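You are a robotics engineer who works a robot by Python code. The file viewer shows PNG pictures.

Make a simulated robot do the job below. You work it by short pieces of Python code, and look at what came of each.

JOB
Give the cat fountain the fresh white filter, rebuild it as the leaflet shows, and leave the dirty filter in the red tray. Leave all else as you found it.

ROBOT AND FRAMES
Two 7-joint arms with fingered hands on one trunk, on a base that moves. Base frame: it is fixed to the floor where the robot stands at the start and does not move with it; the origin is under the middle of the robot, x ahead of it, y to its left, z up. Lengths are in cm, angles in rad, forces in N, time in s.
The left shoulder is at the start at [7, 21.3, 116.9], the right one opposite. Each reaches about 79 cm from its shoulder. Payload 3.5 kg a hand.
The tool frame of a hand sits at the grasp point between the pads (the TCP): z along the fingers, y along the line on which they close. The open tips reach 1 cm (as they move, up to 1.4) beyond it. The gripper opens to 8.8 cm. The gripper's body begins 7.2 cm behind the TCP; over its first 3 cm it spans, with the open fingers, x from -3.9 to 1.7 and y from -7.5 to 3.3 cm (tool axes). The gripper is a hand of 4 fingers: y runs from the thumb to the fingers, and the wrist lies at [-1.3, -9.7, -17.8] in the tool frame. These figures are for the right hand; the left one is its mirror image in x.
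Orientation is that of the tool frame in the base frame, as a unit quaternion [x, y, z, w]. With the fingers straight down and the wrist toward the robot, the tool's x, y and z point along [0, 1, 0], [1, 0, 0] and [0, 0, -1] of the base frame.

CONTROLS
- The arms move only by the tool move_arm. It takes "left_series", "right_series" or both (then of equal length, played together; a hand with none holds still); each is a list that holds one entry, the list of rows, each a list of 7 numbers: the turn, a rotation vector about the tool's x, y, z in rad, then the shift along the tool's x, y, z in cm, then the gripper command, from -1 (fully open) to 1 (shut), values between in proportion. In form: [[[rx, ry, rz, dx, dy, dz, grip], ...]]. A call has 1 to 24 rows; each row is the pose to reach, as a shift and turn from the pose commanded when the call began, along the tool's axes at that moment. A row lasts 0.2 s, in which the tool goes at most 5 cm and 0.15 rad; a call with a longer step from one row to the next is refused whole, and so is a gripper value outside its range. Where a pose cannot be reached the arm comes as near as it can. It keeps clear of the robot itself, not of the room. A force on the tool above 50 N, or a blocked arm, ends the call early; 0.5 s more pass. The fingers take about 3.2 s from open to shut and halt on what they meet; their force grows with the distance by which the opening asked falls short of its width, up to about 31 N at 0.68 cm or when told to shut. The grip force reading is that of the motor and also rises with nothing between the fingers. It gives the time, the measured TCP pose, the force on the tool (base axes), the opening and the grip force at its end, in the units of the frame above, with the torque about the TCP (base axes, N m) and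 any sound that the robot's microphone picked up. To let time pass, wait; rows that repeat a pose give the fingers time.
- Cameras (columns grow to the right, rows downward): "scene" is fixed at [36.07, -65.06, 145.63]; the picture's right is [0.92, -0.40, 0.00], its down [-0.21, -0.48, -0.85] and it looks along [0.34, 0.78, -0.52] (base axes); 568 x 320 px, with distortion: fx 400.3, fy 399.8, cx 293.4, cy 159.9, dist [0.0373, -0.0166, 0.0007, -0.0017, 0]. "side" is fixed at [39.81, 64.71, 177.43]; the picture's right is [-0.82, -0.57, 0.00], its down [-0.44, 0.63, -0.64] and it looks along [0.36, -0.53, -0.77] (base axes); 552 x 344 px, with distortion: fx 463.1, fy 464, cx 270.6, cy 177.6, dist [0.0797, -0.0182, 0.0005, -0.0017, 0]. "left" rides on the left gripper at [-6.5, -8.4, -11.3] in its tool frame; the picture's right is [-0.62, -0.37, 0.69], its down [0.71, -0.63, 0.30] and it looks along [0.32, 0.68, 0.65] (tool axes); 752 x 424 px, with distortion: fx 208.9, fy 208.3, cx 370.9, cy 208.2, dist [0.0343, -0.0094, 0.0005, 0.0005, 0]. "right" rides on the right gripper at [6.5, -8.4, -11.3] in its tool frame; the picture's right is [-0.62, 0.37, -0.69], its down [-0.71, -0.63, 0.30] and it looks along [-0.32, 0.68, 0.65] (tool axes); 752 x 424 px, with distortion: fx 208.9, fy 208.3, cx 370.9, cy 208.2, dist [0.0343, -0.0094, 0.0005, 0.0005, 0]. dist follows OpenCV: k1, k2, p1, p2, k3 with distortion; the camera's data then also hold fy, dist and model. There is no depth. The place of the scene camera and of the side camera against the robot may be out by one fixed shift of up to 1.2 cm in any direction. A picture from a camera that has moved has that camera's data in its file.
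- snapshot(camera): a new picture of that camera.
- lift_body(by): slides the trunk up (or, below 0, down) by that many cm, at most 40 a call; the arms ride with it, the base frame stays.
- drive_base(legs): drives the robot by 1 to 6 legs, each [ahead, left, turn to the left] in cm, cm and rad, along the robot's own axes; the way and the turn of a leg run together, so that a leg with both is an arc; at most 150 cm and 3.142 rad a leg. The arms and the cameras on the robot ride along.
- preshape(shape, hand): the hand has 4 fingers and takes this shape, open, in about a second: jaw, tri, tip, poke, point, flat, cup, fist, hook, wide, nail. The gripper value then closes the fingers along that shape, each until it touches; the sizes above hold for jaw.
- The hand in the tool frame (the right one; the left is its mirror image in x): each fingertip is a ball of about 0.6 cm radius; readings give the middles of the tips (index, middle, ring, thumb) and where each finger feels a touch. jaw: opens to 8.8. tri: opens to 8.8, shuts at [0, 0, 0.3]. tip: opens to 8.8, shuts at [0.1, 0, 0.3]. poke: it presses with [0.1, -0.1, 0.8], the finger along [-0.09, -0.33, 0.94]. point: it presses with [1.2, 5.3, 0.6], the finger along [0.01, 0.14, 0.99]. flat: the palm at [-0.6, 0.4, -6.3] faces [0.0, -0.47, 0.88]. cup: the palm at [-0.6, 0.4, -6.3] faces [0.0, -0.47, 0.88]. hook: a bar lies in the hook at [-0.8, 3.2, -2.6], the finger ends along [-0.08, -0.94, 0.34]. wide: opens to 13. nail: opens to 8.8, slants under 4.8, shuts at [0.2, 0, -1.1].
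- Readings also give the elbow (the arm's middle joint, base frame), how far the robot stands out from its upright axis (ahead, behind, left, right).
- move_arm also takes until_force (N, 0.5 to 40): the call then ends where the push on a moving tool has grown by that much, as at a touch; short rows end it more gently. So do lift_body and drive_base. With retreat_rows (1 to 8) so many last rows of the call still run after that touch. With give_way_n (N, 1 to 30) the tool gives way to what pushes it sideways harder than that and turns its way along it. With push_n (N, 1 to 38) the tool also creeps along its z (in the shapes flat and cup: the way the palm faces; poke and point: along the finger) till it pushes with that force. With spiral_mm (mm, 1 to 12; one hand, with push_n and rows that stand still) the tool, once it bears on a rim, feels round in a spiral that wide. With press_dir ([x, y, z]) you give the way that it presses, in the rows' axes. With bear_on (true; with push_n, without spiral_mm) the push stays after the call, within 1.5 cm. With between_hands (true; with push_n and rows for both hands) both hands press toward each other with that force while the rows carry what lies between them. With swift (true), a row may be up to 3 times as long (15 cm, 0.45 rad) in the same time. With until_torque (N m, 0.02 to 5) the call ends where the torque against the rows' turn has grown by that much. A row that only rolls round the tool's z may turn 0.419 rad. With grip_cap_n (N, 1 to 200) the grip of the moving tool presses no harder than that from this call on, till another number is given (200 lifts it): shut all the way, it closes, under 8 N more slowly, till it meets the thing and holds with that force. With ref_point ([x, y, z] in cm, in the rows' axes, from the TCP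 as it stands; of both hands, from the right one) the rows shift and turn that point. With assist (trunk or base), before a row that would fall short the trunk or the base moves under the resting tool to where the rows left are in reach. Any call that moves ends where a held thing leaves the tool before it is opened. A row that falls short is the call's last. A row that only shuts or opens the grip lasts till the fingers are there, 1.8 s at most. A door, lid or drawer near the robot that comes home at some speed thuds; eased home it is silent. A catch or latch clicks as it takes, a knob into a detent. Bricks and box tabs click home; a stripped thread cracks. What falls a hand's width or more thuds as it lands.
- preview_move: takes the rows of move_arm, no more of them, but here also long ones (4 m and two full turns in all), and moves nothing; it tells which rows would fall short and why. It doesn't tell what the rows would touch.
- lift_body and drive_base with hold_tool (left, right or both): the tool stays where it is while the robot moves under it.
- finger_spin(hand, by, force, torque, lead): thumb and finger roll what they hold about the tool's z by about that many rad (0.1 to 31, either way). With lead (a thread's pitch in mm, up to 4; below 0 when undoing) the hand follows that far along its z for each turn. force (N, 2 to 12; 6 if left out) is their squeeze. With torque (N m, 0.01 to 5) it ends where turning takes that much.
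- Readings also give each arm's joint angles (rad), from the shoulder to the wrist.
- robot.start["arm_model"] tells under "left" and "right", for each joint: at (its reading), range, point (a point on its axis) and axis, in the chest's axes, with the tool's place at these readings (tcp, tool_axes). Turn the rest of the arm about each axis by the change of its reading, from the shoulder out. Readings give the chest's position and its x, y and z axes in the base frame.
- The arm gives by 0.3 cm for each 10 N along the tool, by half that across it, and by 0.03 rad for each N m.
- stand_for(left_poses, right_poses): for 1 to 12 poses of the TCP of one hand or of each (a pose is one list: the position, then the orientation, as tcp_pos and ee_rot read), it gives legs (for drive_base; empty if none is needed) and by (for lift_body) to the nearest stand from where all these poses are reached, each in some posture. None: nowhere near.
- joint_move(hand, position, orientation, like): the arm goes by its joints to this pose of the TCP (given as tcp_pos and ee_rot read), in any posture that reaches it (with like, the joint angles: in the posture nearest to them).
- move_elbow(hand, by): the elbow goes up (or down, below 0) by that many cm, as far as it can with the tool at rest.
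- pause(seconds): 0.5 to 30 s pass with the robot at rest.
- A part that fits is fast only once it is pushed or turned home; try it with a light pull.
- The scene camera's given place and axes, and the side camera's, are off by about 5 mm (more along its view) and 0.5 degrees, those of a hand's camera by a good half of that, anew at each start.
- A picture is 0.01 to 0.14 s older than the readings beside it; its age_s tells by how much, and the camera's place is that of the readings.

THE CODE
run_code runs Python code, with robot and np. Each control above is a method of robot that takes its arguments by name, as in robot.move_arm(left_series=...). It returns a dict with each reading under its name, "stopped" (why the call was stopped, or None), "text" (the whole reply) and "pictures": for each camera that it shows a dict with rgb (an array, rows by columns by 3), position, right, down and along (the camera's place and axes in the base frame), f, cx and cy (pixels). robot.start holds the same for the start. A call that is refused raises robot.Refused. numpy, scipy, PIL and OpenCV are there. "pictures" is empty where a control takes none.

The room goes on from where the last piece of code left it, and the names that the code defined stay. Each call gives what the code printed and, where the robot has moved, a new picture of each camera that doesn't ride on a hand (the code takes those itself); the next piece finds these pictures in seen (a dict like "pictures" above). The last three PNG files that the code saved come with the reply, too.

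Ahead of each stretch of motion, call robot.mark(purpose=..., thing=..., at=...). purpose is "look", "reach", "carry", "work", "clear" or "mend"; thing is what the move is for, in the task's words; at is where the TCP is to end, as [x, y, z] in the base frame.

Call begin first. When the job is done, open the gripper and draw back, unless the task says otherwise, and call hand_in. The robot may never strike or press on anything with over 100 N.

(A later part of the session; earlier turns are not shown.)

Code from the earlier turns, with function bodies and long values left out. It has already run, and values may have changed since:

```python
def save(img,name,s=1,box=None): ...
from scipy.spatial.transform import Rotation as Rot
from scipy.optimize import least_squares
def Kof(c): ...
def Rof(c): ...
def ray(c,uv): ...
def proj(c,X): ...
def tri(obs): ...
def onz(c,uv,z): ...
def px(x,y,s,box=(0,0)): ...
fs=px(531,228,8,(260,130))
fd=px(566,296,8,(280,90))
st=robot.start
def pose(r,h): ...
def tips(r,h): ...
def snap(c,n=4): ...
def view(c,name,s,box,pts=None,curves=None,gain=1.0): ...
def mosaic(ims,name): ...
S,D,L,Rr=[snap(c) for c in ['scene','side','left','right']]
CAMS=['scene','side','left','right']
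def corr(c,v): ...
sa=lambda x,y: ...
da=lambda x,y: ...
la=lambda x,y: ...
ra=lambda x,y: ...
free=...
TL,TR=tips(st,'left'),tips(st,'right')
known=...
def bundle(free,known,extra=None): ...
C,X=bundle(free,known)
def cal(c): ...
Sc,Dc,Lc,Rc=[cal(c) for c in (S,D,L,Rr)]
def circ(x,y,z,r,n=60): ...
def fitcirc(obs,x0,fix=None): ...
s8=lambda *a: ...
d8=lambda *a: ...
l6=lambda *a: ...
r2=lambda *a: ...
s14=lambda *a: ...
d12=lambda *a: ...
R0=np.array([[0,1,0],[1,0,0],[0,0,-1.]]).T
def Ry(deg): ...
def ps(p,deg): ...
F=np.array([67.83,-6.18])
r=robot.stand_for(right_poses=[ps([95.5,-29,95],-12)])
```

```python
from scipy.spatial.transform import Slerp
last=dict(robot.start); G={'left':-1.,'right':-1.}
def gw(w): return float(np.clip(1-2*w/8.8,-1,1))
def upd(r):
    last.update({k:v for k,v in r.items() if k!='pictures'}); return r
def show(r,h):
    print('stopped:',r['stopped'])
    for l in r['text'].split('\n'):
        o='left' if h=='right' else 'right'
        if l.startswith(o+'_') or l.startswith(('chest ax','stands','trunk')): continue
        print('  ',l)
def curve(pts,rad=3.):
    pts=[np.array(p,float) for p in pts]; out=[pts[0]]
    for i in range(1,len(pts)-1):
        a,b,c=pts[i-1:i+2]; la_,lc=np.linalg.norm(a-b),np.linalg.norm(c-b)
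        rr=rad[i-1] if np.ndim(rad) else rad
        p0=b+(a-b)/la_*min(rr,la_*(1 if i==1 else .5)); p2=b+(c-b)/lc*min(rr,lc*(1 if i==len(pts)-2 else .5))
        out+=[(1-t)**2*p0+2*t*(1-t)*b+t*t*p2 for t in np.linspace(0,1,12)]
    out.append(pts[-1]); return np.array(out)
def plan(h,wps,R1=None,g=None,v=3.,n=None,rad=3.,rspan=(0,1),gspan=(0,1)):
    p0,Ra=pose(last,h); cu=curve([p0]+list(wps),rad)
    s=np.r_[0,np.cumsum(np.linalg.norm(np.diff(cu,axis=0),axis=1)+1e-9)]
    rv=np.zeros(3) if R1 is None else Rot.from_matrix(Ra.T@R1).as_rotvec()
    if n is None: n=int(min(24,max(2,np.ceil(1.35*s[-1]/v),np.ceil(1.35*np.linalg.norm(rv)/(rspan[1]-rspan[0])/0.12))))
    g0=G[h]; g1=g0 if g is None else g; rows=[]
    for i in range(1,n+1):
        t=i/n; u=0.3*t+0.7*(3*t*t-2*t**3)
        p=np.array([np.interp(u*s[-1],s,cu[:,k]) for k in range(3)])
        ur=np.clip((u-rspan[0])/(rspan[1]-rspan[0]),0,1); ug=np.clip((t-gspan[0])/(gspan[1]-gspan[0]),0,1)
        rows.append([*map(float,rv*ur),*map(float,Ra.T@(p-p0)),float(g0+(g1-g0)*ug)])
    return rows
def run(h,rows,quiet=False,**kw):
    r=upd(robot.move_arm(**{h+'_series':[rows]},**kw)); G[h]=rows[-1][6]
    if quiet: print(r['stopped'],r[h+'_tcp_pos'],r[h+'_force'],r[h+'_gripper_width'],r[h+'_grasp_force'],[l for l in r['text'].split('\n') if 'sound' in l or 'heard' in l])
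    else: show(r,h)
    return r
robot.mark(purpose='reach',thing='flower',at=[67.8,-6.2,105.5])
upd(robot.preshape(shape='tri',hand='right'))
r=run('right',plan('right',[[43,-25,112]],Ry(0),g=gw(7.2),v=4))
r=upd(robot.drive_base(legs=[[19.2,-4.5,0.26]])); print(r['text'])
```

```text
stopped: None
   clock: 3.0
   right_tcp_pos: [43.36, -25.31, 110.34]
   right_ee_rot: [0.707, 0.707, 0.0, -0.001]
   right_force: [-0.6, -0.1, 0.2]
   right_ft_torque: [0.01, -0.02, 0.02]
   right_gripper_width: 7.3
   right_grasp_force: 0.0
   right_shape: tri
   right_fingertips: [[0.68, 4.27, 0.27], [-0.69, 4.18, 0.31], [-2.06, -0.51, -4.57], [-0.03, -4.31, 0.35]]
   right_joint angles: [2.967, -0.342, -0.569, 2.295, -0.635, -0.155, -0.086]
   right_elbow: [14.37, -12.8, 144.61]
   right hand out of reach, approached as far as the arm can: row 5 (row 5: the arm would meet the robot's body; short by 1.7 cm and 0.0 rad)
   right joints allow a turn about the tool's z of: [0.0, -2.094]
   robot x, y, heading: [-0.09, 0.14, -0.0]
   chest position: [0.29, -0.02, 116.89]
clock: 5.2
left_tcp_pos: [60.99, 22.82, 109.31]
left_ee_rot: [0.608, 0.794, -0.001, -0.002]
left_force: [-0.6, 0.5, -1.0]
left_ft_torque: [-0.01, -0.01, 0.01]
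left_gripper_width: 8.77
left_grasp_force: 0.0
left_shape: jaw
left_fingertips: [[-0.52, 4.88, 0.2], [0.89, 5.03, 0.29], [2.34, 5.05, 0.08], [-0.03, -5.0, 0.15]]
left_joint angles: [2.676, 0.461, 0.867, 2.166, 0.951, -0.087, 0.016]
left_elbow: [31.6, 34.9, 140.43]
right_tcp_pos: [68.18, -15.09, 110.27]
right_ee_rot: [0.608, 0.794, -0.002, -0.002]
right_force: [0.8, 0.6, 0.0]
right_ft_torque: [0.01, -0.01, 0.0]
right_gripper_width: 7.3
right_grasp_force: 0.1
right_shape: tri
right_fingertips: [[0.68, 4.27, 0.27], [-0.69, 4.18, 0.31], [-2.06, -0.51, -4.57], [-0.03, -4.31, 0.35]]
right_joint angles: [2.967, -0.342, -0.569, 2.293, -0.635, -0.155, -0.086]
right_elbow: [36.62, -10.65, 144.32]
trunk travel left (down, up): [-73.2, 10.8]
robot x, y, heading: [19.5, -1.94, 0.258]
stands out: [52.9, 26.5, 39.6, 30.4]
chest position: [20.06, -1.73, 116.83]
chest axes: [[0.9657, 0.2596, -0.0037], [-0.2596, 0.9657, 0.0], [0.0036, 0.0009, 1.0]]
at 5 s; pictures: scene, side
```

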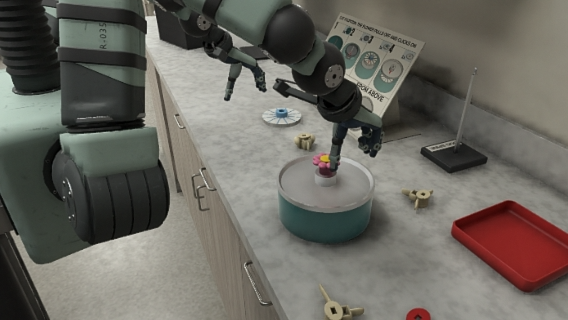

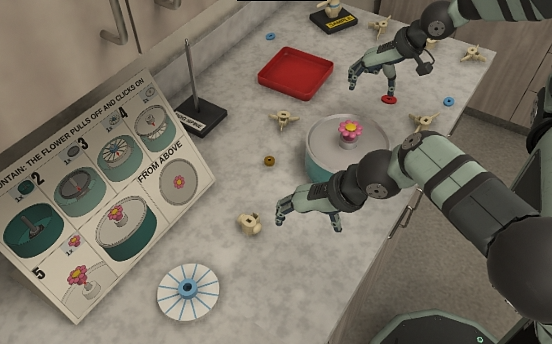

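```python
def snapn(n,k=4):
    q=snap(n,k); q['name']=n; return q
R1_,L1_,S1_,D1_=[snapn(n) for n in ['right','left','scene','side']]; st1=dict(last)
model=[circ(*F,105.48,1.2,20),circ(*F,102.38,2,30),circ(*F,100.33,2,30),circ(*F,104.9,2.75,30)]
view(cal(R1_),'a.png',2,(0,0,752,424),tips(last,'right'),model)
view(cal(L1_),'b.png',2,(0,0,752,424),np.array([X[k] for k in ['v3','lfl','lf1','nut','filter']]))
def row_to(h,p,R,g=None):
    p0,Ra=pose(last,h); return [*map(float,Rot.from_matrix(Ra.T@R).as_rotvec()),*map(float,Ra.T@(np.array(p)-p0)),G[h] if g is None else g]
def prev(h,lst):
    r=robot.preview_move(**{h+'_series':[[row_to(h,p,Ry(y)) for p,y in lst]]}); print(r['text']); return r
for y in [0,15,30,45,60]:
    print(y); prev('right',[([*F,109.5],y),([*F,105.3],y),([*F,110],y)])
AM=robot.start['arm_model']
def fk(h,q):
    m=AM[h]; T=np.eye(4); pts=[]
    for i in range(7):
        a=np.array(m['axis'][i]);a=a/np.linalg.norm(a);p=np.array(m['point'][i]); pts.append(T[:3,:3]@p+T[:3,3])
        Rm=Rot.from_rotvec(a*(q[i]-m['at'][i])).as_matrix(); M=np.eye(4);M[:3,:3]=Rm;M[:3,3]=p-Rm@p; T=T@M
    cp=np.array(last['chest position']);cR=np.array(last['chest axes']).T
    return cp+cR@(T[:3,:3]@np.array(m['tcp'])+T[:3,3]),cR@T[:3,:3]@np.array(m['tool_axes']).T,cp+np.array(pts)@cR.T
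print(fk('right',last['right_joint angles']))
```

```text
0
right hand would fall short: row 1, 2, 3 (row 1: the arm would meet the robot's body; short by 9.0 cm and 0.279 rad; another posture of the arm reaches the last pose; with assist the robot looks for a place from which the rows are in reach)
right fingertips at the last pose, as now bent (base frame): [[71.8, -5.5, 109.8], [71.8, -6.9, 109.8], [67.0, -8.3, 114.7], [63.3, -6.2, 109.8]]
15
right hand would fall short: row 1, 2, 3 (row 1: the arm would meet the robot's body; short by 8.8 cm and 0.0 rad; another posture of the arm reaches the last pose; with assist the robot looks for a place from which the rows are in reach)
right fingertips at the last pose, as now bent (base frame): [[71.5, -4.4, 109.8], [71.9, -5.7, 109.8], [67.6, -8.3, 114.7], [63.5, -7.3, 109.8]]
30
right hand would fall short: row 1, 3 (row 1: the arm would meet the robot's body; short by 8.5 cm and 0.244 rad; another posture of the arm reaches the last pose; with assist the robot looks for a place from which the rows are in reach)
right fingertips at the last pose, as now bent (base frame): [[70.9, -3.5, 109.8], [71.6, -4.7, 109.8], [68.1, -8.3, 114.7], [63.9, -8.3, 109.8]]
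45
every row is in reach
right fingertips at the last pose, as now bent (base frame): [[70.1, -2.7, 109.8], [71.1, -3.7, 109.8], [68.7, -8.1, 114.7], [64.6, -9.2, 109.8]]
60
every row is in reach
right fingertips at the last pose, as now bent (base frame): [[69.1, -2.2, 109.8], [70.3, -2.9, 109.8], [69.1, -7.7, 114.7], [65.5, -9.9, 109.8]]
(array([ 67.98998693, -15.06848689, 110.48730668]), array([[-2.59580965e-01,  9.65721006e-01,  1.07950322e-03],
       [ 9.65704149e-01,  2.59586310e-01, -1.13080988e-03],
       [-1.43816808e-03,  7.59245016e-04, -1.00001565e+00]]), array([[ 30.285568  , -14.037123  , 116.835284  ],
       [ 32.037868  , -20.555598  , 116.835284  ],
       [ 32.67507817, -17.31749184, 125.05186496],
       [ 36.94306674, -10.51343322, 144.29831238],
       [ 53.90737142, -20.0303676 , 133.29467411],
       [ 58.95004854, -18.77875072, 128.26560548],
       [ 62.15149057, -17.92421663, 123.87315641]]))
at 5 s; pictures: scene, side, a.png, b.png
```

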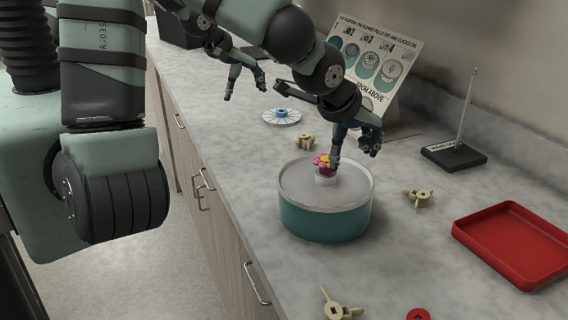

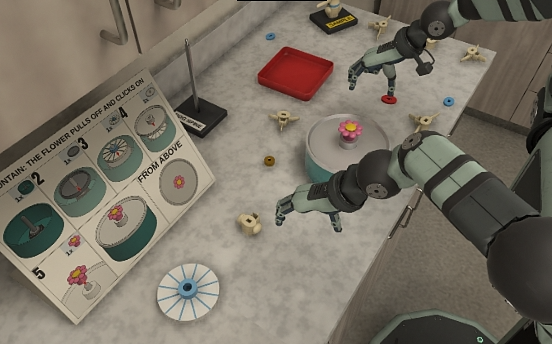

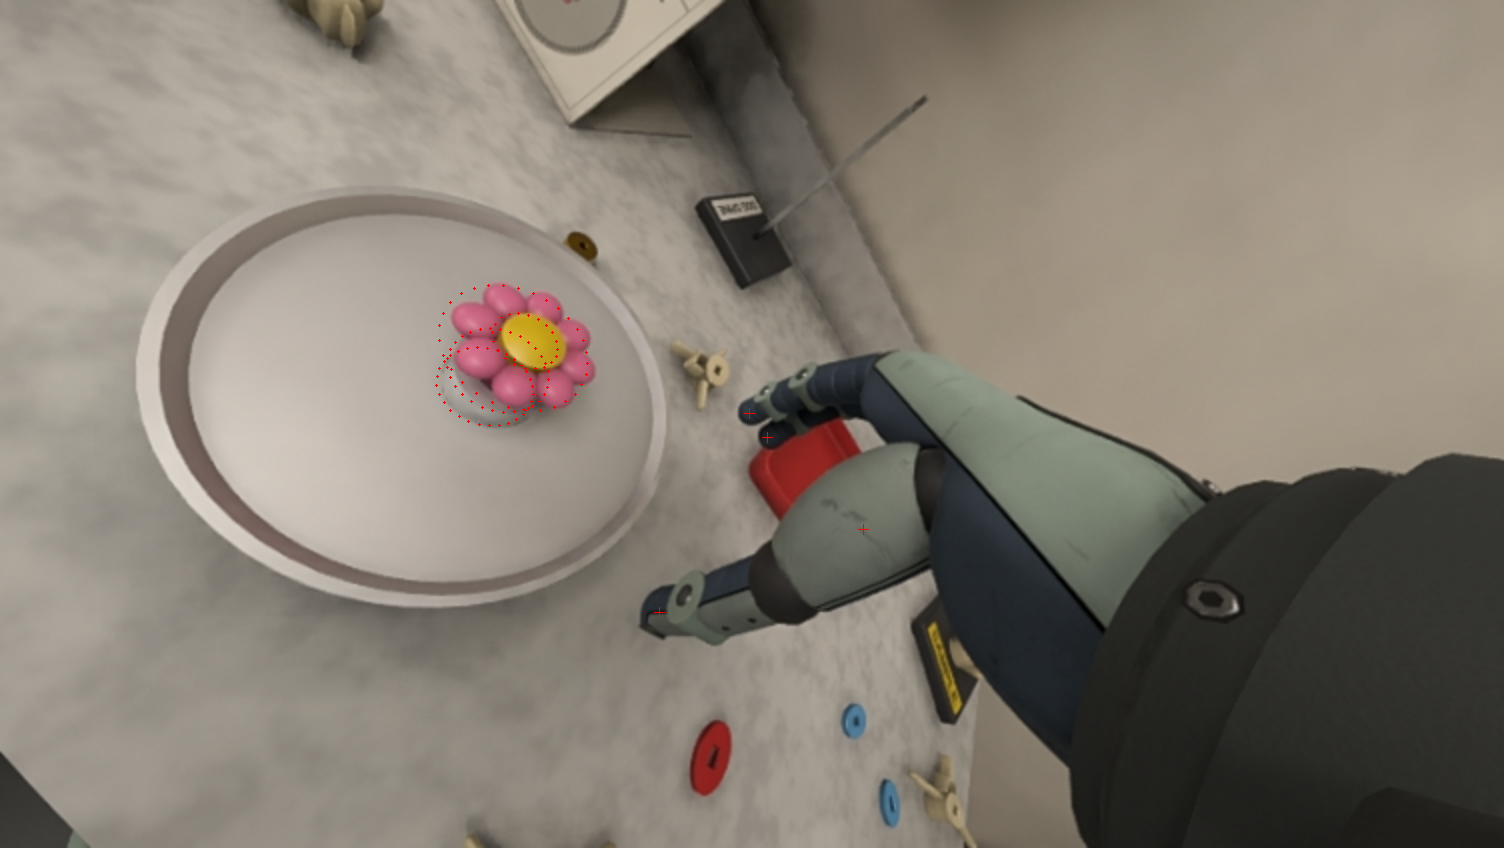

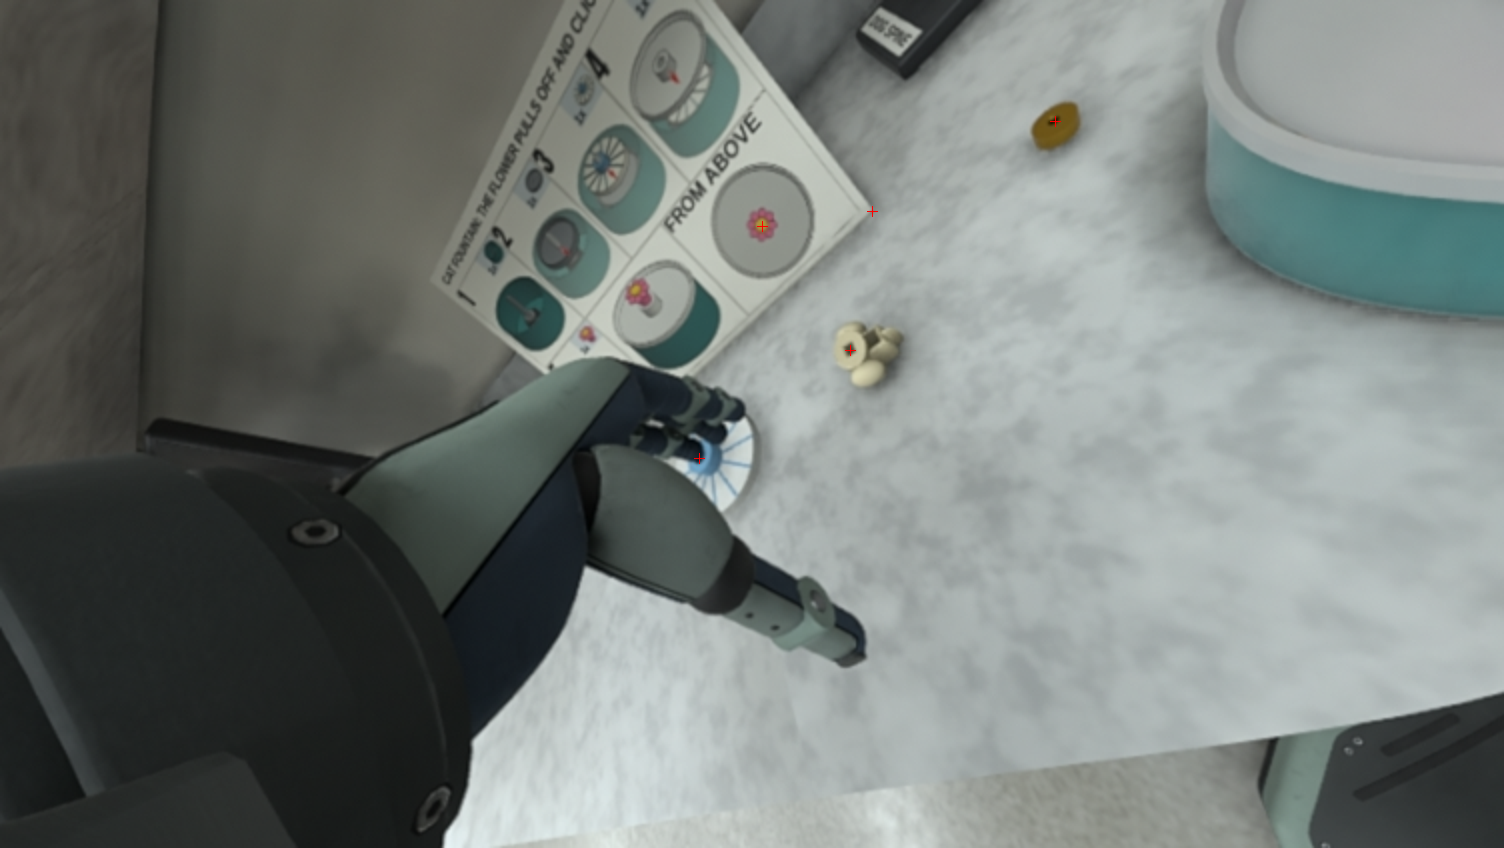

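```python
q=lambda x,y:(R1_,px(x,y,2)); ql=lambda x,y:(L1_,px(x,y,2))
for k,o in dict(flower=q(534.5,341),lf1=q(571,125),rodtop=q(925,98),rodbot=q(757,236),v1=q(717.5,370),nut=q(583,245),red=q(713,757)).items(): free[k].append(o)
for k,o in dict(v3=ql(849,349),lfl=ql(762,224.5),lf1=ql(872,210),nut=ql(1053,121),lf4=ql(429,281)).items(): free[k].append(o)
free['b2']=[da(1043,295),q(855,721)]; free['b3']=[da(1130,234),q(891,803)]
T1=tips(st1,'right'); known+=[(R1_,px(750.5,412,2),T1[0],.7),(R1_,px(770,436,2),T1[1],.7)]
C,X=bundle(free,known)
Rc1=cal(R1_)
for u in [(504,300),(543,307),(574,335),(578,367),(555,389),(514,386),(479,357),(476,319)]:
    p=onz(Rc1,px(*u,2),105.05)[:2]-X['flower'][:2]; print(np.degrees(np.arctan2(p[1],p[0])).round(1),np.linalg.norm(p).round(2))
F=X['flower'][:2].copy()
mosaic([view(Rc1,None,8,(205,130,310,225),None,[circ(*F,105.1,2.6),circ(*F,100.33,2)]),view(cal(S),None,16,(305,145,350,195),None,[circ(*F,105.1,2.6),circ(*F,102.5,1.3)])],'a.png')
```

```text
flower [ 67.93  -6.27 105.53] [0.09 0.06 0.1 ] [[0.5, 0.3], [-0.0, -0.0], [-0.1, -0.2], [-0.2, -0.1]]
lf1 [90.94 14.96 92.62] [0.17 0.1  0.16] [[-0.3, -0.0], [-0.1, -0.2], [0.2, -0.3], [-0.1, 0.2], [-0.3, 0.1]]
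lf2 [89.77 56.67 93.04] [0.24 0.21 0.3 ] [[-0.4, 0.3], [-0.1, -0.2]]
lf3 [105.58  15.26 118.7 ] [0.22 0.13 0.14] [[-0.1, -0.2], [-0.1, 0.2], [0.2, -0.3]]
lf4 [104.39  56.66 118.75] [0.46 0.44 0.17] [[-0.1, -0.3], [-0.3, -0.1], [0.5, 0.0]]
lfl [93.71 23.26 98.3 ] [0.2  0.11 0.17] [[0.5, -0.4], [0.2, -0.1], [0.2, 0.3], [-0.1, 0.2]]
rodtop [108.07   0.4  116.27] [0.22 0.1  0.13] [[0.0, 0.4], [-0.0, 0.1], [-0.1, -0.0], [0.1, -0.1]]
rodbot [108.19   0.39  94.64] [0.23 0.13 0.19] [[-0.2, -0.1], [-0.2, -0.3], [-0.7, -0.1], [-0.6, 0.8]]
v1 [ 88.84 -11.31  94.83] [0.16 0.1  0.16] [[0.1, -0.2], [0.0, 0.1], [-0.1, 0.1]]
v2 [ 57.38 -30.11  94.77] [0.1  0.11 0.14] [[0.1, -0.0], [0.1, 0.1]]
v2tip [ 58.15 -23.99  93.53] [0.1  0.07 0.1 ] [[-0.3, 0.2], [-0.3, -0.1], [0.1, -0.0]]
v3 [76.08 21.57 95.71] [0.14 0.09 0.15] [[0.6, -0.2], [0.1, -0.1], [0.0, 0.1], [0.0, 0.3]]
red [ 69.49 -34.91  92.78] [0.11 0.1  0.13] [[-0.1, 0.1], [0.3, -0.2], [0.0, -0.2]]
nut [83.47  3.19 93.68] [0.14 0.09 0.15] [[-0.1, 0.1], [-0.4, 0.3], [-0.1, 0.2], [0.1, -0.2]]
filter [76.92 40.33 95.04] [0.16 0.16 0.22] [[0.2, -0.1], [0.1, 0.1]]
blue [113.66 -41.08  92.67] [0.35 0.27 0.26] [[-0.1, 0.4], [0.4, 0.1]]
b2 [ 82.53 -48.11  92.64] [0.48 0.85 0.66] [[-0.0, 0.0], [0.0, 0.0]]
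b3 [ 80.8  -56.26  92.91] [0.6  1.35 0.89] [[0.0, -0.0], [-0.0, -0.0]]
[[-0.0, 0.7], [-0.5, 0.7], [0.2, -1.1], [-0.2, -0.0], [-0.2, 0.9], [-0.1, -0.1], [0.6, -0.3], [0.4, -0.3], [0.1, 0.4], [-0.1, -0.8], [0.8, 0.1], [0.1, -0.2], [0.6, -1.0], [0.4, -0.5], [0.1, 0.6], [-0.9, 0.4]]
scene [-0.0058  0.0012  0.0046 -0.1865  0.4227  0.9898]
side [-3.100e-03  3.000e-04 -9.000e-04 -6.161e-01  5.239e-01 -2.892e-01]
left [-0.0041  0.0033  0.0054  0.1093 -0.123  -0.1377]
right [ 5.900e-03  2.000e-04  3.900e-03 -2.077e-01 -1.395e-01 -8.570e-02]
85.3 2.06
42.2 2.06
-4.5 2.1
-48.3 2.06
-93.8 2.02
-139.5 1.98
174.6 1.99
128.5 2.01
at 5 s; pictures: a.png
```

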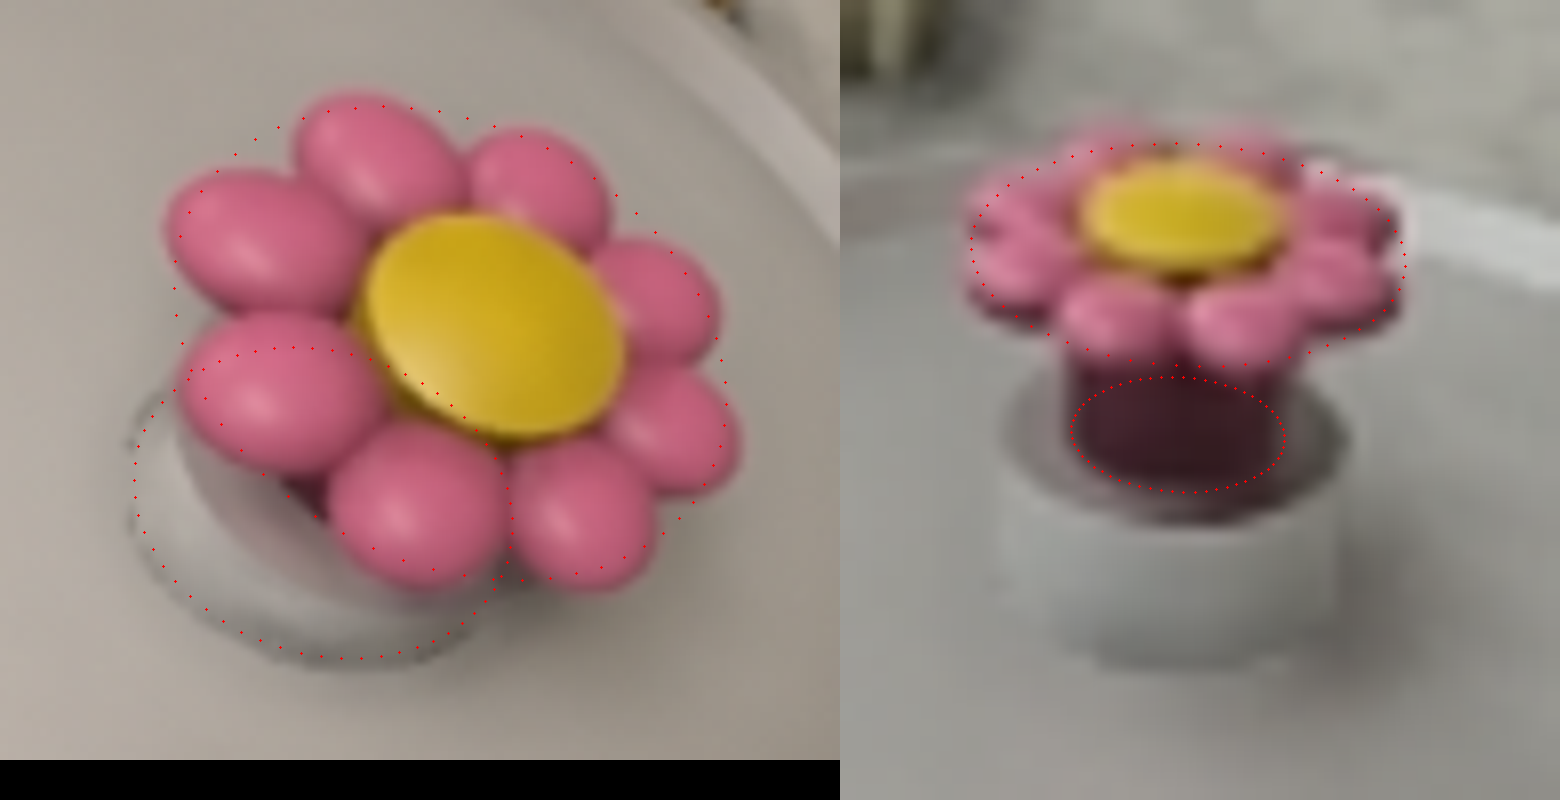

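```python
F=np.array([67.9,-6.25])
robot.mark(purpose='reach',thing='flower',at=[*F,105.35])
rows=plan('right',[[*F,110],[*F,105.35]],Ry(63),v=2.0,rad=2.5,rspan=(0,.75))
pv=robot.preview_move(right_series=[rows]); print(pv['text'])
if 'every row' in pv['text']:
    run('right',rows)
    R2_,S2_,D2_=[snapn(n) for n in ['right','scene','side']]; st2=dict(last)
    mosaic([view(cal(R2_),None,6,(300,170,450,340),tips(last,'right'),[circ(*F,105.1,2.8)]),view(cal(S2_),None,10,(290,120,370,200),tips(last,'right'))],'a.png')
    view(cal(D2_),'b.png',10,(310,85,400,165),tips(last,'right'))
```

```text
every row is in reach
right fingertips at the last pose, as now bent (base frame): [[69.0, -2.2, 105.2], [70.3, -2.8, 105.2], [69.3, -7.7, 110.1], [65.8, -10.1, 105.1]]
stopped: None
   clock: 8.1
   right_tcp_pos: [67.63, -6.14, 105.46]
   right_ee_rot: [0.235, 0.972, 0.0, -0.001]
   right_force: [0.1, 0.0, -0.1]
   right_ft_torque: [-0.03, -0.04, 0.02]
   right_gripper_width: 7.3
   right_grasp_force: 0.0
   right_shape: tri
   right_fingertips: [[0.68, 4.27, 0.27], [-0.69, 4.18, 0.31], [-2.06, -0.51, -4.57], [-0.03, -4.31, 0.35]]
   right_joint angles: [2.733, -0.138, -0.415, 2.11, -0.881, -0.218, -0.71]
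   right_elbow: [44.52, -14.19, 142.65]
   right joints allow a turn about the tool's z of: [0.349, -1.571]
   robot x, y, heading: [19.5, -1.94, 0.258]
   chest position: [19.85, -1.79, 116.81]
at 8 s; pictures: scene, side, a.png, b.png
```

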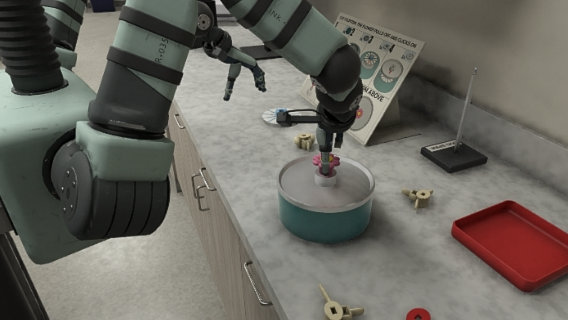

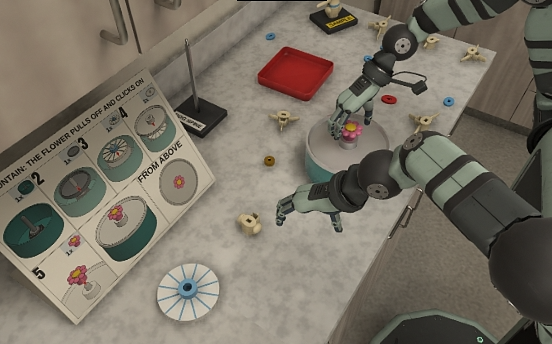

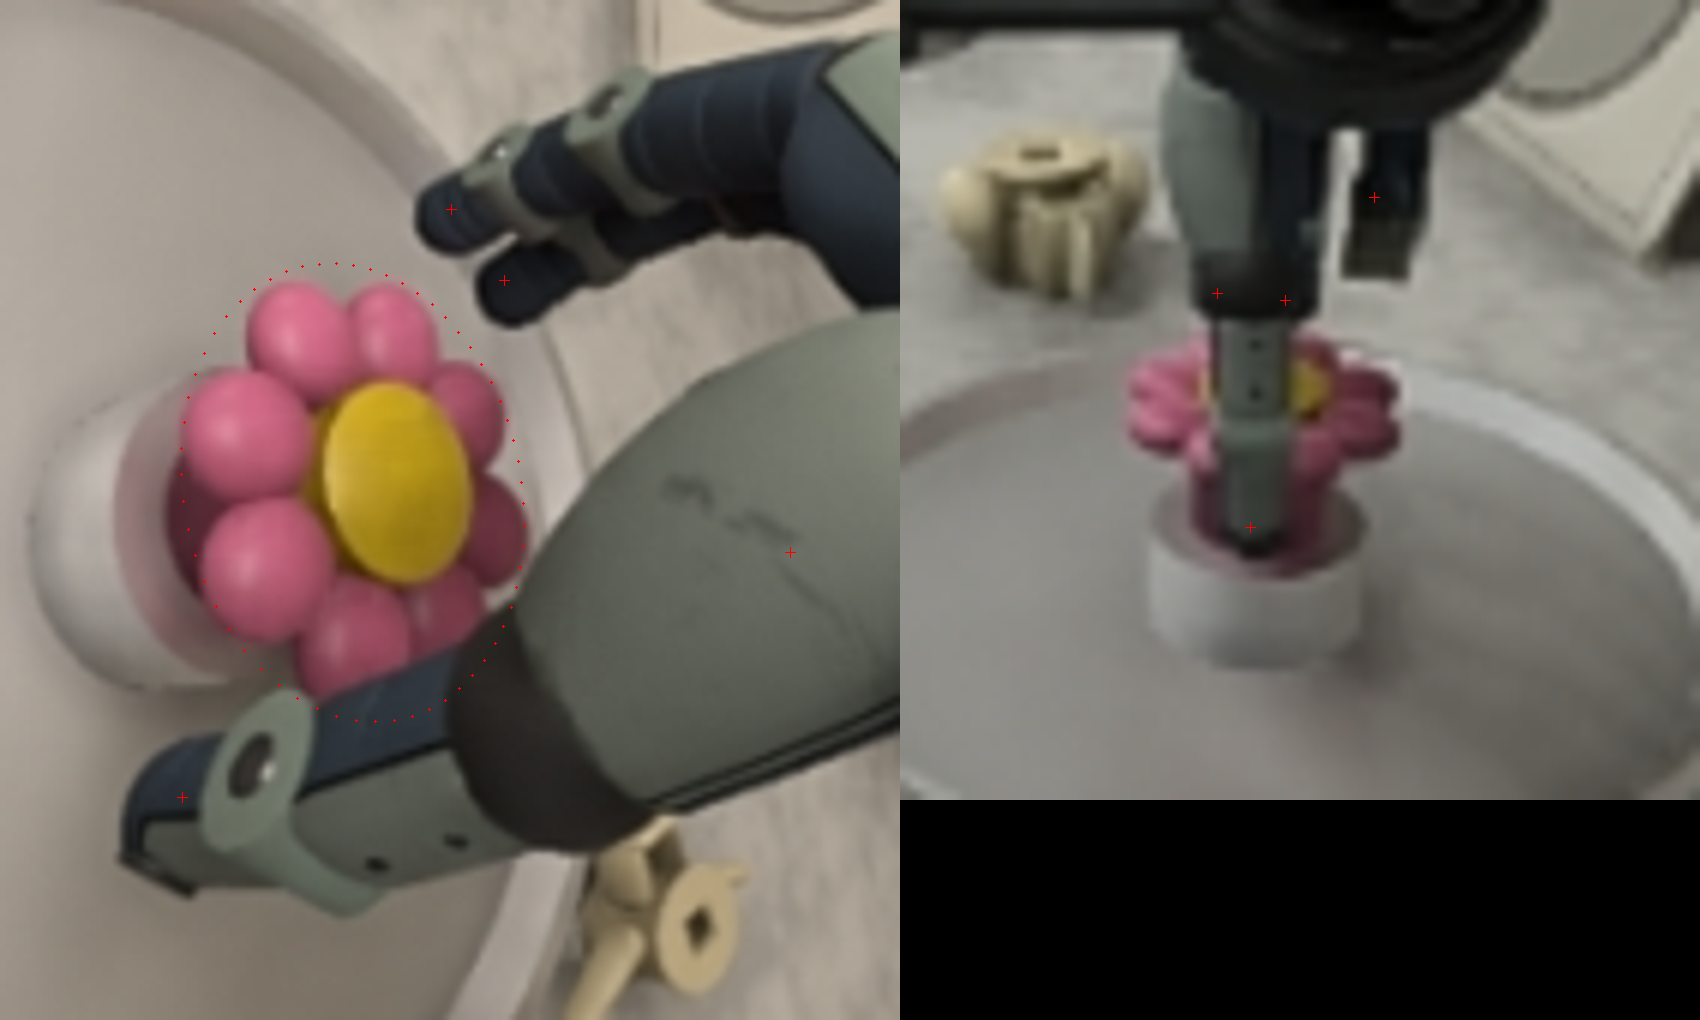

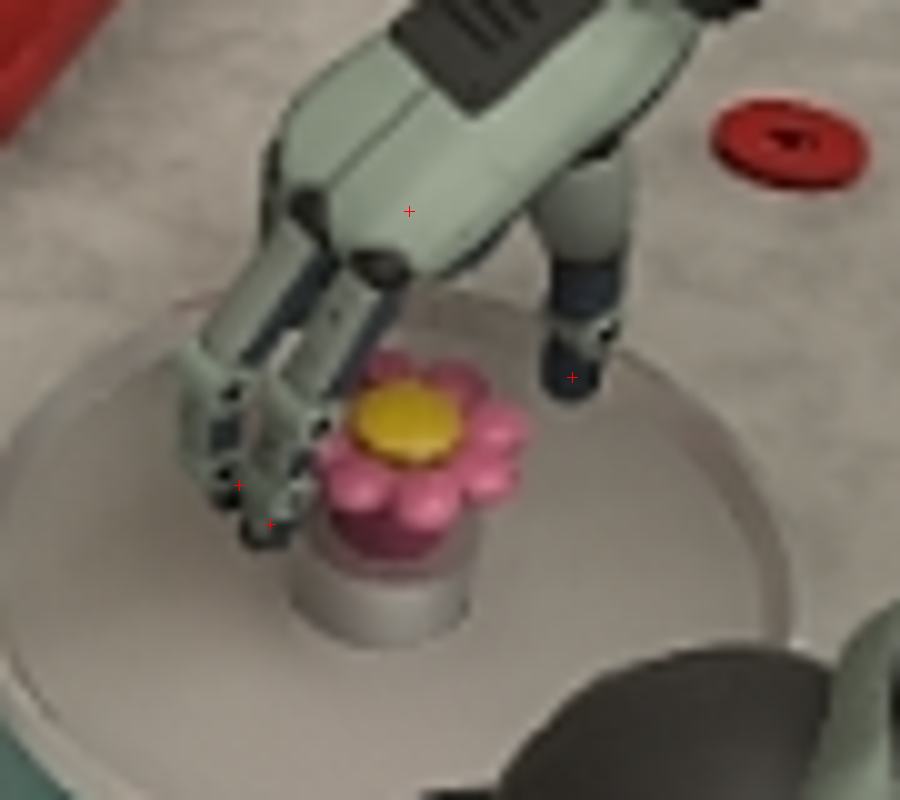

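```python
q=lambda x,y:(R2_,px(x,y,6,(300,170)))
free['flower'].append(q(398,482)); free['v1'].append(q(697,930))
T2=tips(st2,'right'); known+=[(*q(453,216),T2[0],.7),(*q(513,288),T2[1],.7),(D2_,px(571,374,10,(310,85)),T2[3],.6),(D2_,px(266,523,10,(310,85)),T2[0],.6),(S2_,px(1255-900,520,10,(290,120)),T2[3],.7)]
C,X=bundle(free,known)
print(pose(last,'right')[1].T@(X['flower']-pose(last,'right')[0]))
```

```text
flower [ 67.96  -6.28 105.5 ] [0.07 0.04 0.08] [[0.6, 0.3], [-0.1, -0.1], [-0.2, -0.2], [-0.3, 0.2], [0.0, -0.2]]
lf1 [90.95 14.93 92.55] [0.14 0.09 0.13] [[-0.3, 0.0], [-0.2, -0.3], [0.2, -0.3], [-0.1, 0.1], [-0.2, 0.1]]
lf2 [89.76 56.64 92.95] [0.22 0.19 0.28] [[-0.4, 0.3], [-0.1, -0.2]]
lf3 [105.58  15.24 118.63] [0.19 0.12 0.13] [[-0.1, -0.2], [-0.1, 0.3], [0.2, -0.3]]
lf4 [104.37  56.61 118.68] [0.44 0.43 0.16] [[-0.1, -0.3], [-0.3, -0.1], [0.5, 0.0]]
lfl [93.7  23.24 98.24] [0.18 0.1  0.15] [[0.5, -0.5], [0.2, -0.1], [0.2, 0.3], [-0.0, 0.2]]
rodtop [108.07   0.4  116.19] [0.19 0.1  0.11] [[0.0, 0.4], [-0.0, 0.2], [-0.1, 0.0], [0.3, -0.1]]
rodbot [108.18   0.37  94.57] [0.2  0.12 0.17] [[-0.2, -0.1], [-0.2, -0.3], [-0.7, -0.2], [-0.6, 0.8]]
v1 [ 88.82 -11.36  94.76] [0.14 0.08 0.13] [[0.2, -0.0], [0.1, 0.1], [-0.2, 0.4], [0.3, -0.3]]
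v2 [ 57.38 -30.12  94.75] [0.09 0.11 0.13] [[0.1, -0.0], [0.1, 0.1]]
v2tip [ 58.16 -23.99  93.5 ] [0.09 0.06 0.09] [[-0.3, 0.1], [-0.4, -0.1], [0.1, 0.0]]
v3 [76.07 21.56 95.67] [0.12 0.08 0.14] [[0.6, -0.3], [0.1, -0.1], [0.0, 0.1], [0.1, 0.3]]
red [ 69.53 -34.91  92.74] [0.09 0.09 0.12] [[0.1, -0.0], [0.1, -0.2], [-0.2, -0.1]]
nut [83.48  3.16 93.63] [0.12 0.08 0.13] [[-0.2, 0.0], [-0.4, 0.2], [-0.2, 0.2], [0.1, -0.2]]
filter [76.91 40.3  94.97] [0.15 0.15 0.21] [[0.2, -0.1], [0.1, 0.1]]
blue [113.66 -41.08  92.6 ] [0.33 0.26 0.24] [[-0.2, 0.4], [0.5, 0.1]]
b2 [ 82.44 -47.89  92.8 ] [0.47 0.83 0.65] [[0.0, -0.1], [-0.0, -0.0]]
b3 [ 80.67 -55.85  93.16] [0.59 1.32 0.87] [[0.0, -0.0], [-0.0, -0.0]]
[[-0.1, 0.5], [-0.6, 0.6], [0.1, -1.2], [-0.2, -0.2], [-0.2, 0.8], [-0.1, -0.1], [0.6, -0.3], [0.4, -0.3], [0.0, 0.4], [-0.2, -0.8], [0.7, 0.1], [0.3, 0.0], [0.8, -0.7], [0.7, -0.1], [0.3, 0.9], [-0.8, 0.7], [-0.0, -0.8], [-1.2, -0.9], [0.2, 0.2], [0.4, 0.0], [-0.5, 0.6]]
scene [-0.005   0.0015  0.0042 -0.1582  0.3927  1.0034]
side [-3.100e-03  2.000e-04 -5.000e-04 -6.049e-01  5.421e-01 -2.336e-01]
left [-0.0036  0.0021  0.0049  0.0909 -0.1296 -0.1328]
right [ 6.900e-03  1.000e-04  5.300e-03 -2.223e-01 -1.811e-01  2.400e-03]
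[-0.36190462  0.02412416 -0.03596291]
at 8 s; pictures: none, as the robot has not moved
```

```python
rows=[[0,0,0,-.29,0.02,.17,gw(6.7)],[0,0,0,-.29,.02,.17,gw(6.2)],[0,0,0,-.29,.02,.17,gw(3.5)]]
r=run('right',rows,grip_cap_n=20)
def look(h,name='a.png',curves=None,ctr=None):
    a,b,c=[snapn(n) for n in [h,'scene','side']]; T=tips(last,h); p=pose(last,h)[0] if ctr is None else ctr
    ims=[view(cal(a),None,4,(280,150,470,350),T,curves,gain=1.2)]
    for k in (b,c):
        u,v=proj(cal(k),p)[0].round().astype(int); ims.append(view(cal(k),None,6,(u-45,v-55,u+45,v+65),T,curves,gain=1.2))
    mosaic(ims,name); return a,b,c
R3_,S3_,D3_=look('right')
```

```text
stopped: None
   clock: 10.7
   right_tcp_pos: [68.02, -6.39, 105.07]
   right_ee_rot: [0.238, 0.971, -0.001, -0.001]
   right_force: [0.9, 1.0, -0.8]
   right_mean force: [0.4, -0.17, -0.18]
   right_ft_torque: [-0.01, 0.03, -0.07]
   right_gripper_width: 4.06
   right_grasp_force: 19.9
   right_shape: tri
   right_fingertips: [[0.69, 2.91, 0.21], [-0.78, 2.99, 0.27], [-2.13, -0.53, -5.39], [0.13, -2.73, 0.24]]
   right_touch: [[0.79, 2.6, 0.43], [-0.68, 2.71, 0.27], -, [0.0, -2.46, 0.2]]
   right_joint angles: [2.723, -0.131, -0.419, 2.105, -0.88, -0.216, -0.716]
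   right_elbow: [45.15, -14.35, 142.51]
   right joints allow a turn about the tool's z of: [0.349, -1.571]
   robot x, y, heading: [19.5, -1.94, 0.258]
   chest position: [19.88, -1.8, 116.81]
at 11 s; pictures: scene, side, a.png
```

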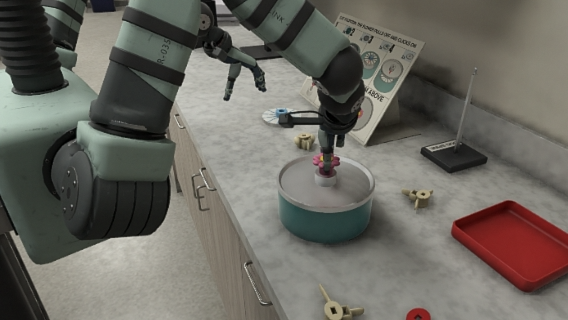

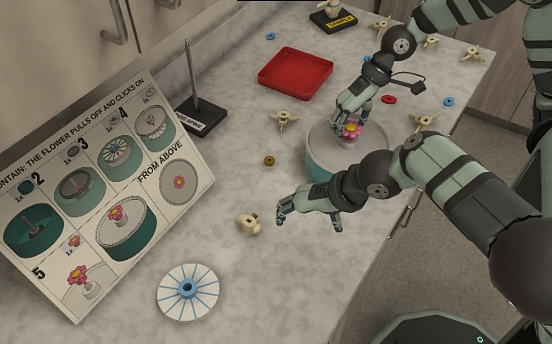

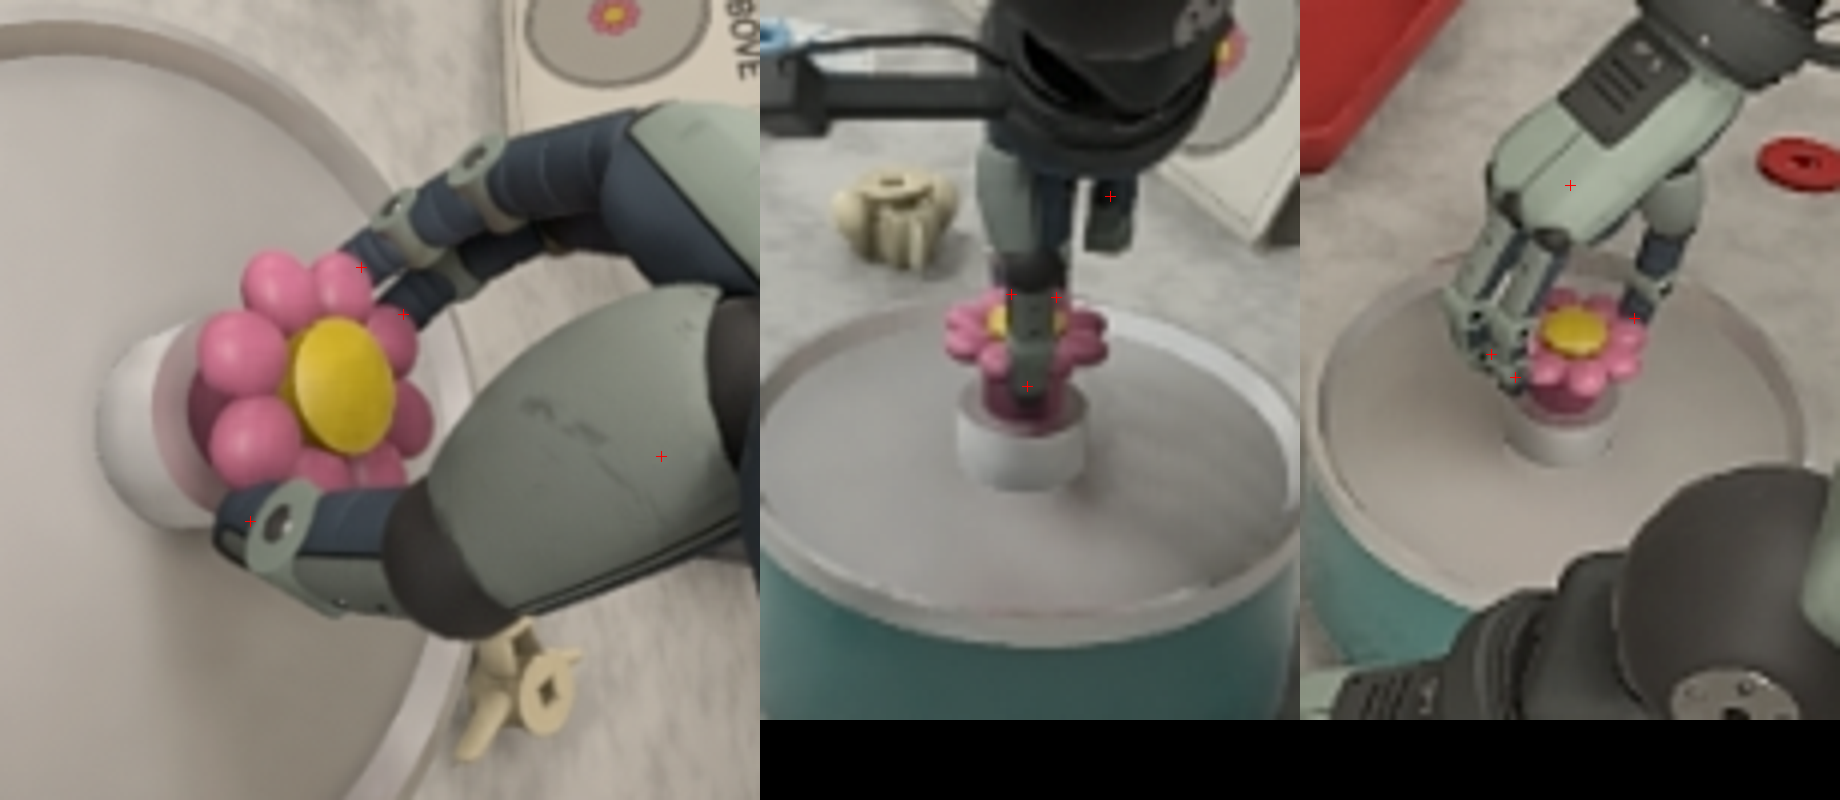

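```python
flower_seat=pose(last,'right'); st3=dict(last)
robot.mark(purpose='work',thing='flower',at=[68.0,-6.4,106])
g=G['right']
r=run('right',[[0,0,0,0,0,-z,g] for z in np.linspace(.12,.9,7)])
_=look('right',curves=[circ(*F,100.33,2,30),circ(67.85,-6.2,92.2,9.05)])
```

```text
stopped: None
   clock: 13.0
   right_tcp_pos: [67.95, -6.39, 106.05]
   right_ee_rot: [0.236, 0.972, -0.001, -0.001]
   right_force: [-1.5, -0.3, -0.8]
   right_ft_torque: [0.03, 0.02, 0.0]
   right_gripper_width: 4.0
   right_grasp_force: 20.3
   right_shape: tri
   right_fingertips: [[0.69, 2.91, 0.21], [-0.74, 2.94, 0.39], [-2.13, -0.34, -5.45], [-0.02, -2.7, 0.26]]
   right_touch: [[0.81, 2.61, 0.26], [-0.69, 2.65, 0.21], -, [0.01, -2.37, 0.18]]
   right_joint angles: [2.745, -0.131, -0.421, 2.094, -0.885, -0.244, -0.7]
   right_elbow: [44.81, -14.53, 143.0]
   right joints allow a turn about the tool's z of: [0.349, -1.571]
   robot x, y, heading: [19.5, -1.94, 0.258]
   chest position: [19.82, -1.78, 116.81]
   heard: pop
at 13 s; pictures: scene, side, a.png
```

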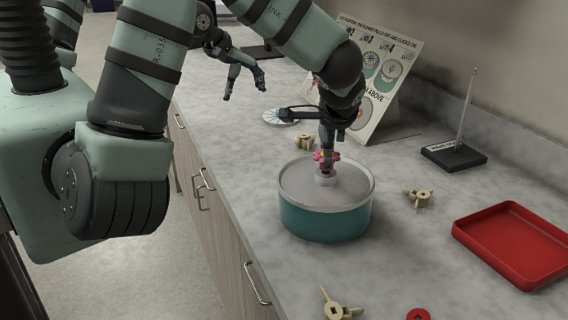

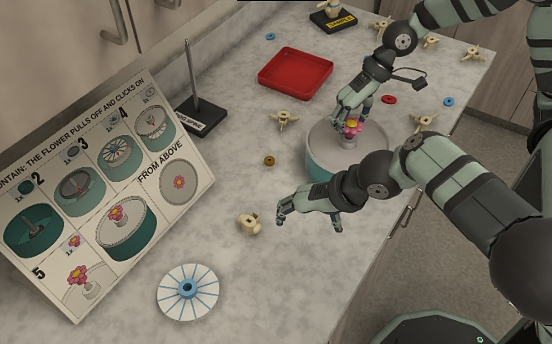

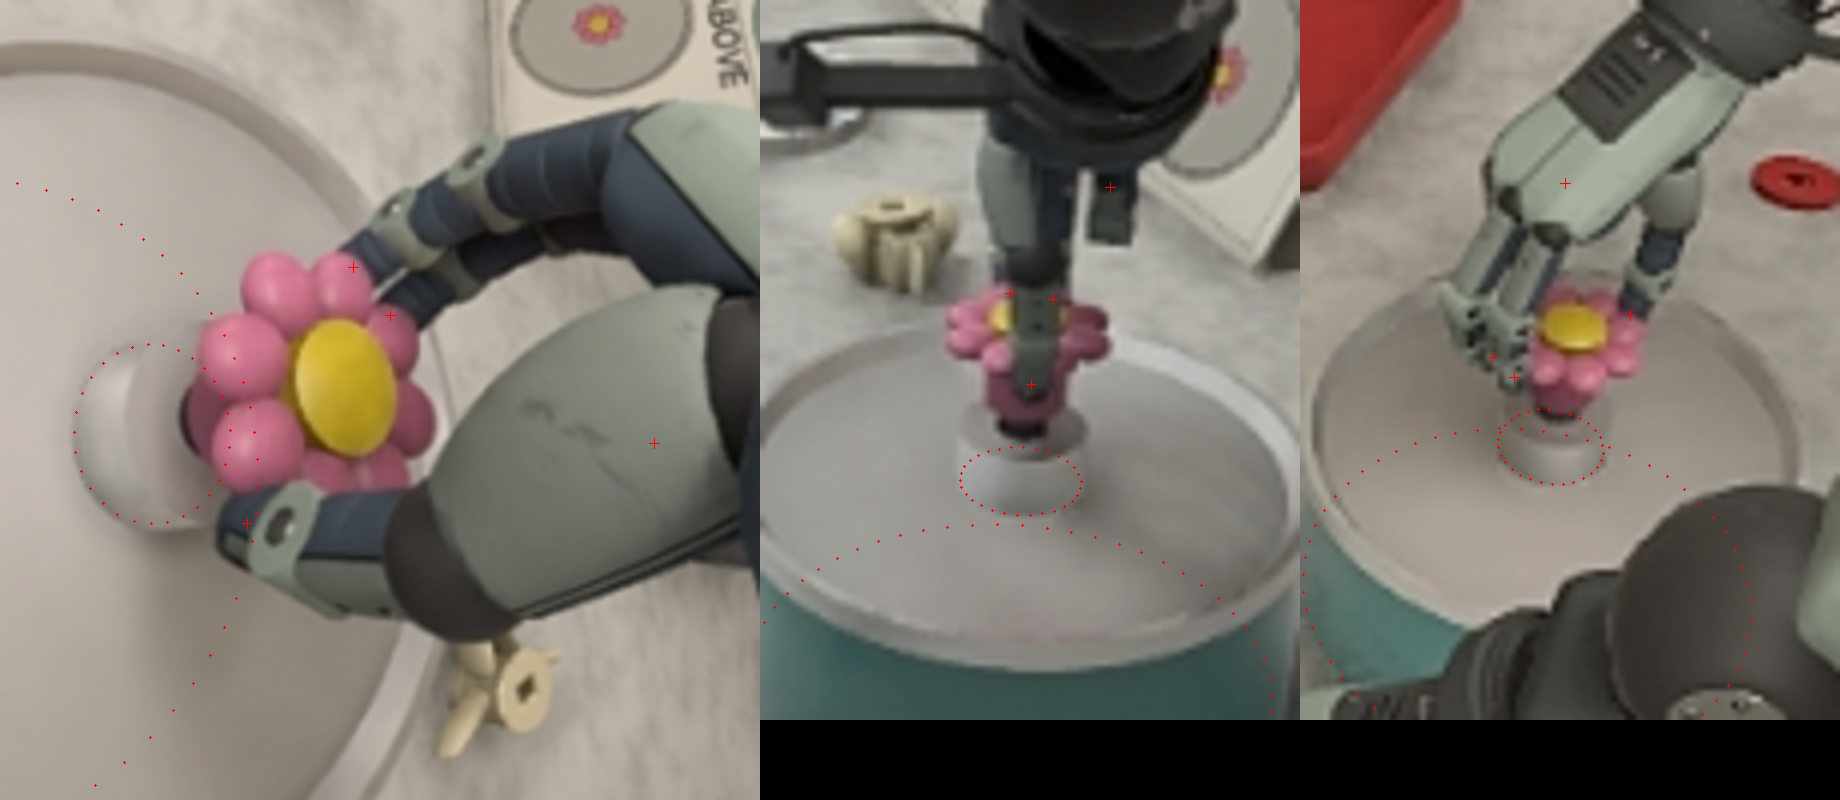

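```python
FP=np.array([75,-24.])
robot.mark(purpose='carry',thing='flower',at=[*FP,94.9])
p,_=pose(last,'right')
rows=plan('right',[[p[0],p[1],110.3],[*FP,108],[*FP,95.9]],Ry(45),v=3,rad=[1.5,5],rspan=(.15,.8))
pv=robot.preview_move(right_series=[rows]); print(len(rows),pv['text'])
if 'every row' in pv['text']:
    r=run('right',rows)
    R4_,S4_,D4_=look('right'); st4=dict(last)
    mosaic([view(cal(S4_),None,12,(295,140,360,205),None,[circ(*F,102.38,2,30)]),view(cal(D4_),None,12,(318,105,383,170),None,[circ(*F,102.38,2,30)])],'b.png')
```

```text
15 every row is in reach
right fingertips at the last pose, as now bent (base frame): [[76.7, -21.3, 95.8], [77.7, -22.3, 95.8], [76.4, -25.6, 101.5], [73.3, -25.8, 95.7]]
stopped: None
   clock: 16.5
   right_tcp_pos: [75.13, -23.96, 95.96]
   right_ee_rot: [0.38, 0.925, 0.002, 0.003]
   right_force: [-0.3, 1.1, -0.9]
   right_ft_torque: [0.01, 0.01, 0.0]
   right_gripper_width: 2.83
   right_grasp_force: 0.7
   right_shape: tri
   right_fingertips: [[0.78, 2.22, 0.37], [-0.81, 2.12, 0.38], [-2.09, -0.51, -4.74], [-0.04, -2.03, 0.16]]
   right_touch: [[0.81, 2.77, -2.85], -, [-1.8, -0.31, -2.86], [-0.14, -2.27, -2.61]]
   right_joint angles: [2.431, 0.3, -0.651, 1.871, -0.822, -0.143, -0.887]
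   right_elbow: [53.46, -25.79, 135.91]
   right joints allow a turn about the tool's z of: [4.887, -2.793]
   robot x, y, heading: [19.5, -1.94, 0.258]
   chest position: [19.93, -1.9, 116.75]
at 16 s; pictures: scene, side, a.png, b.png
```

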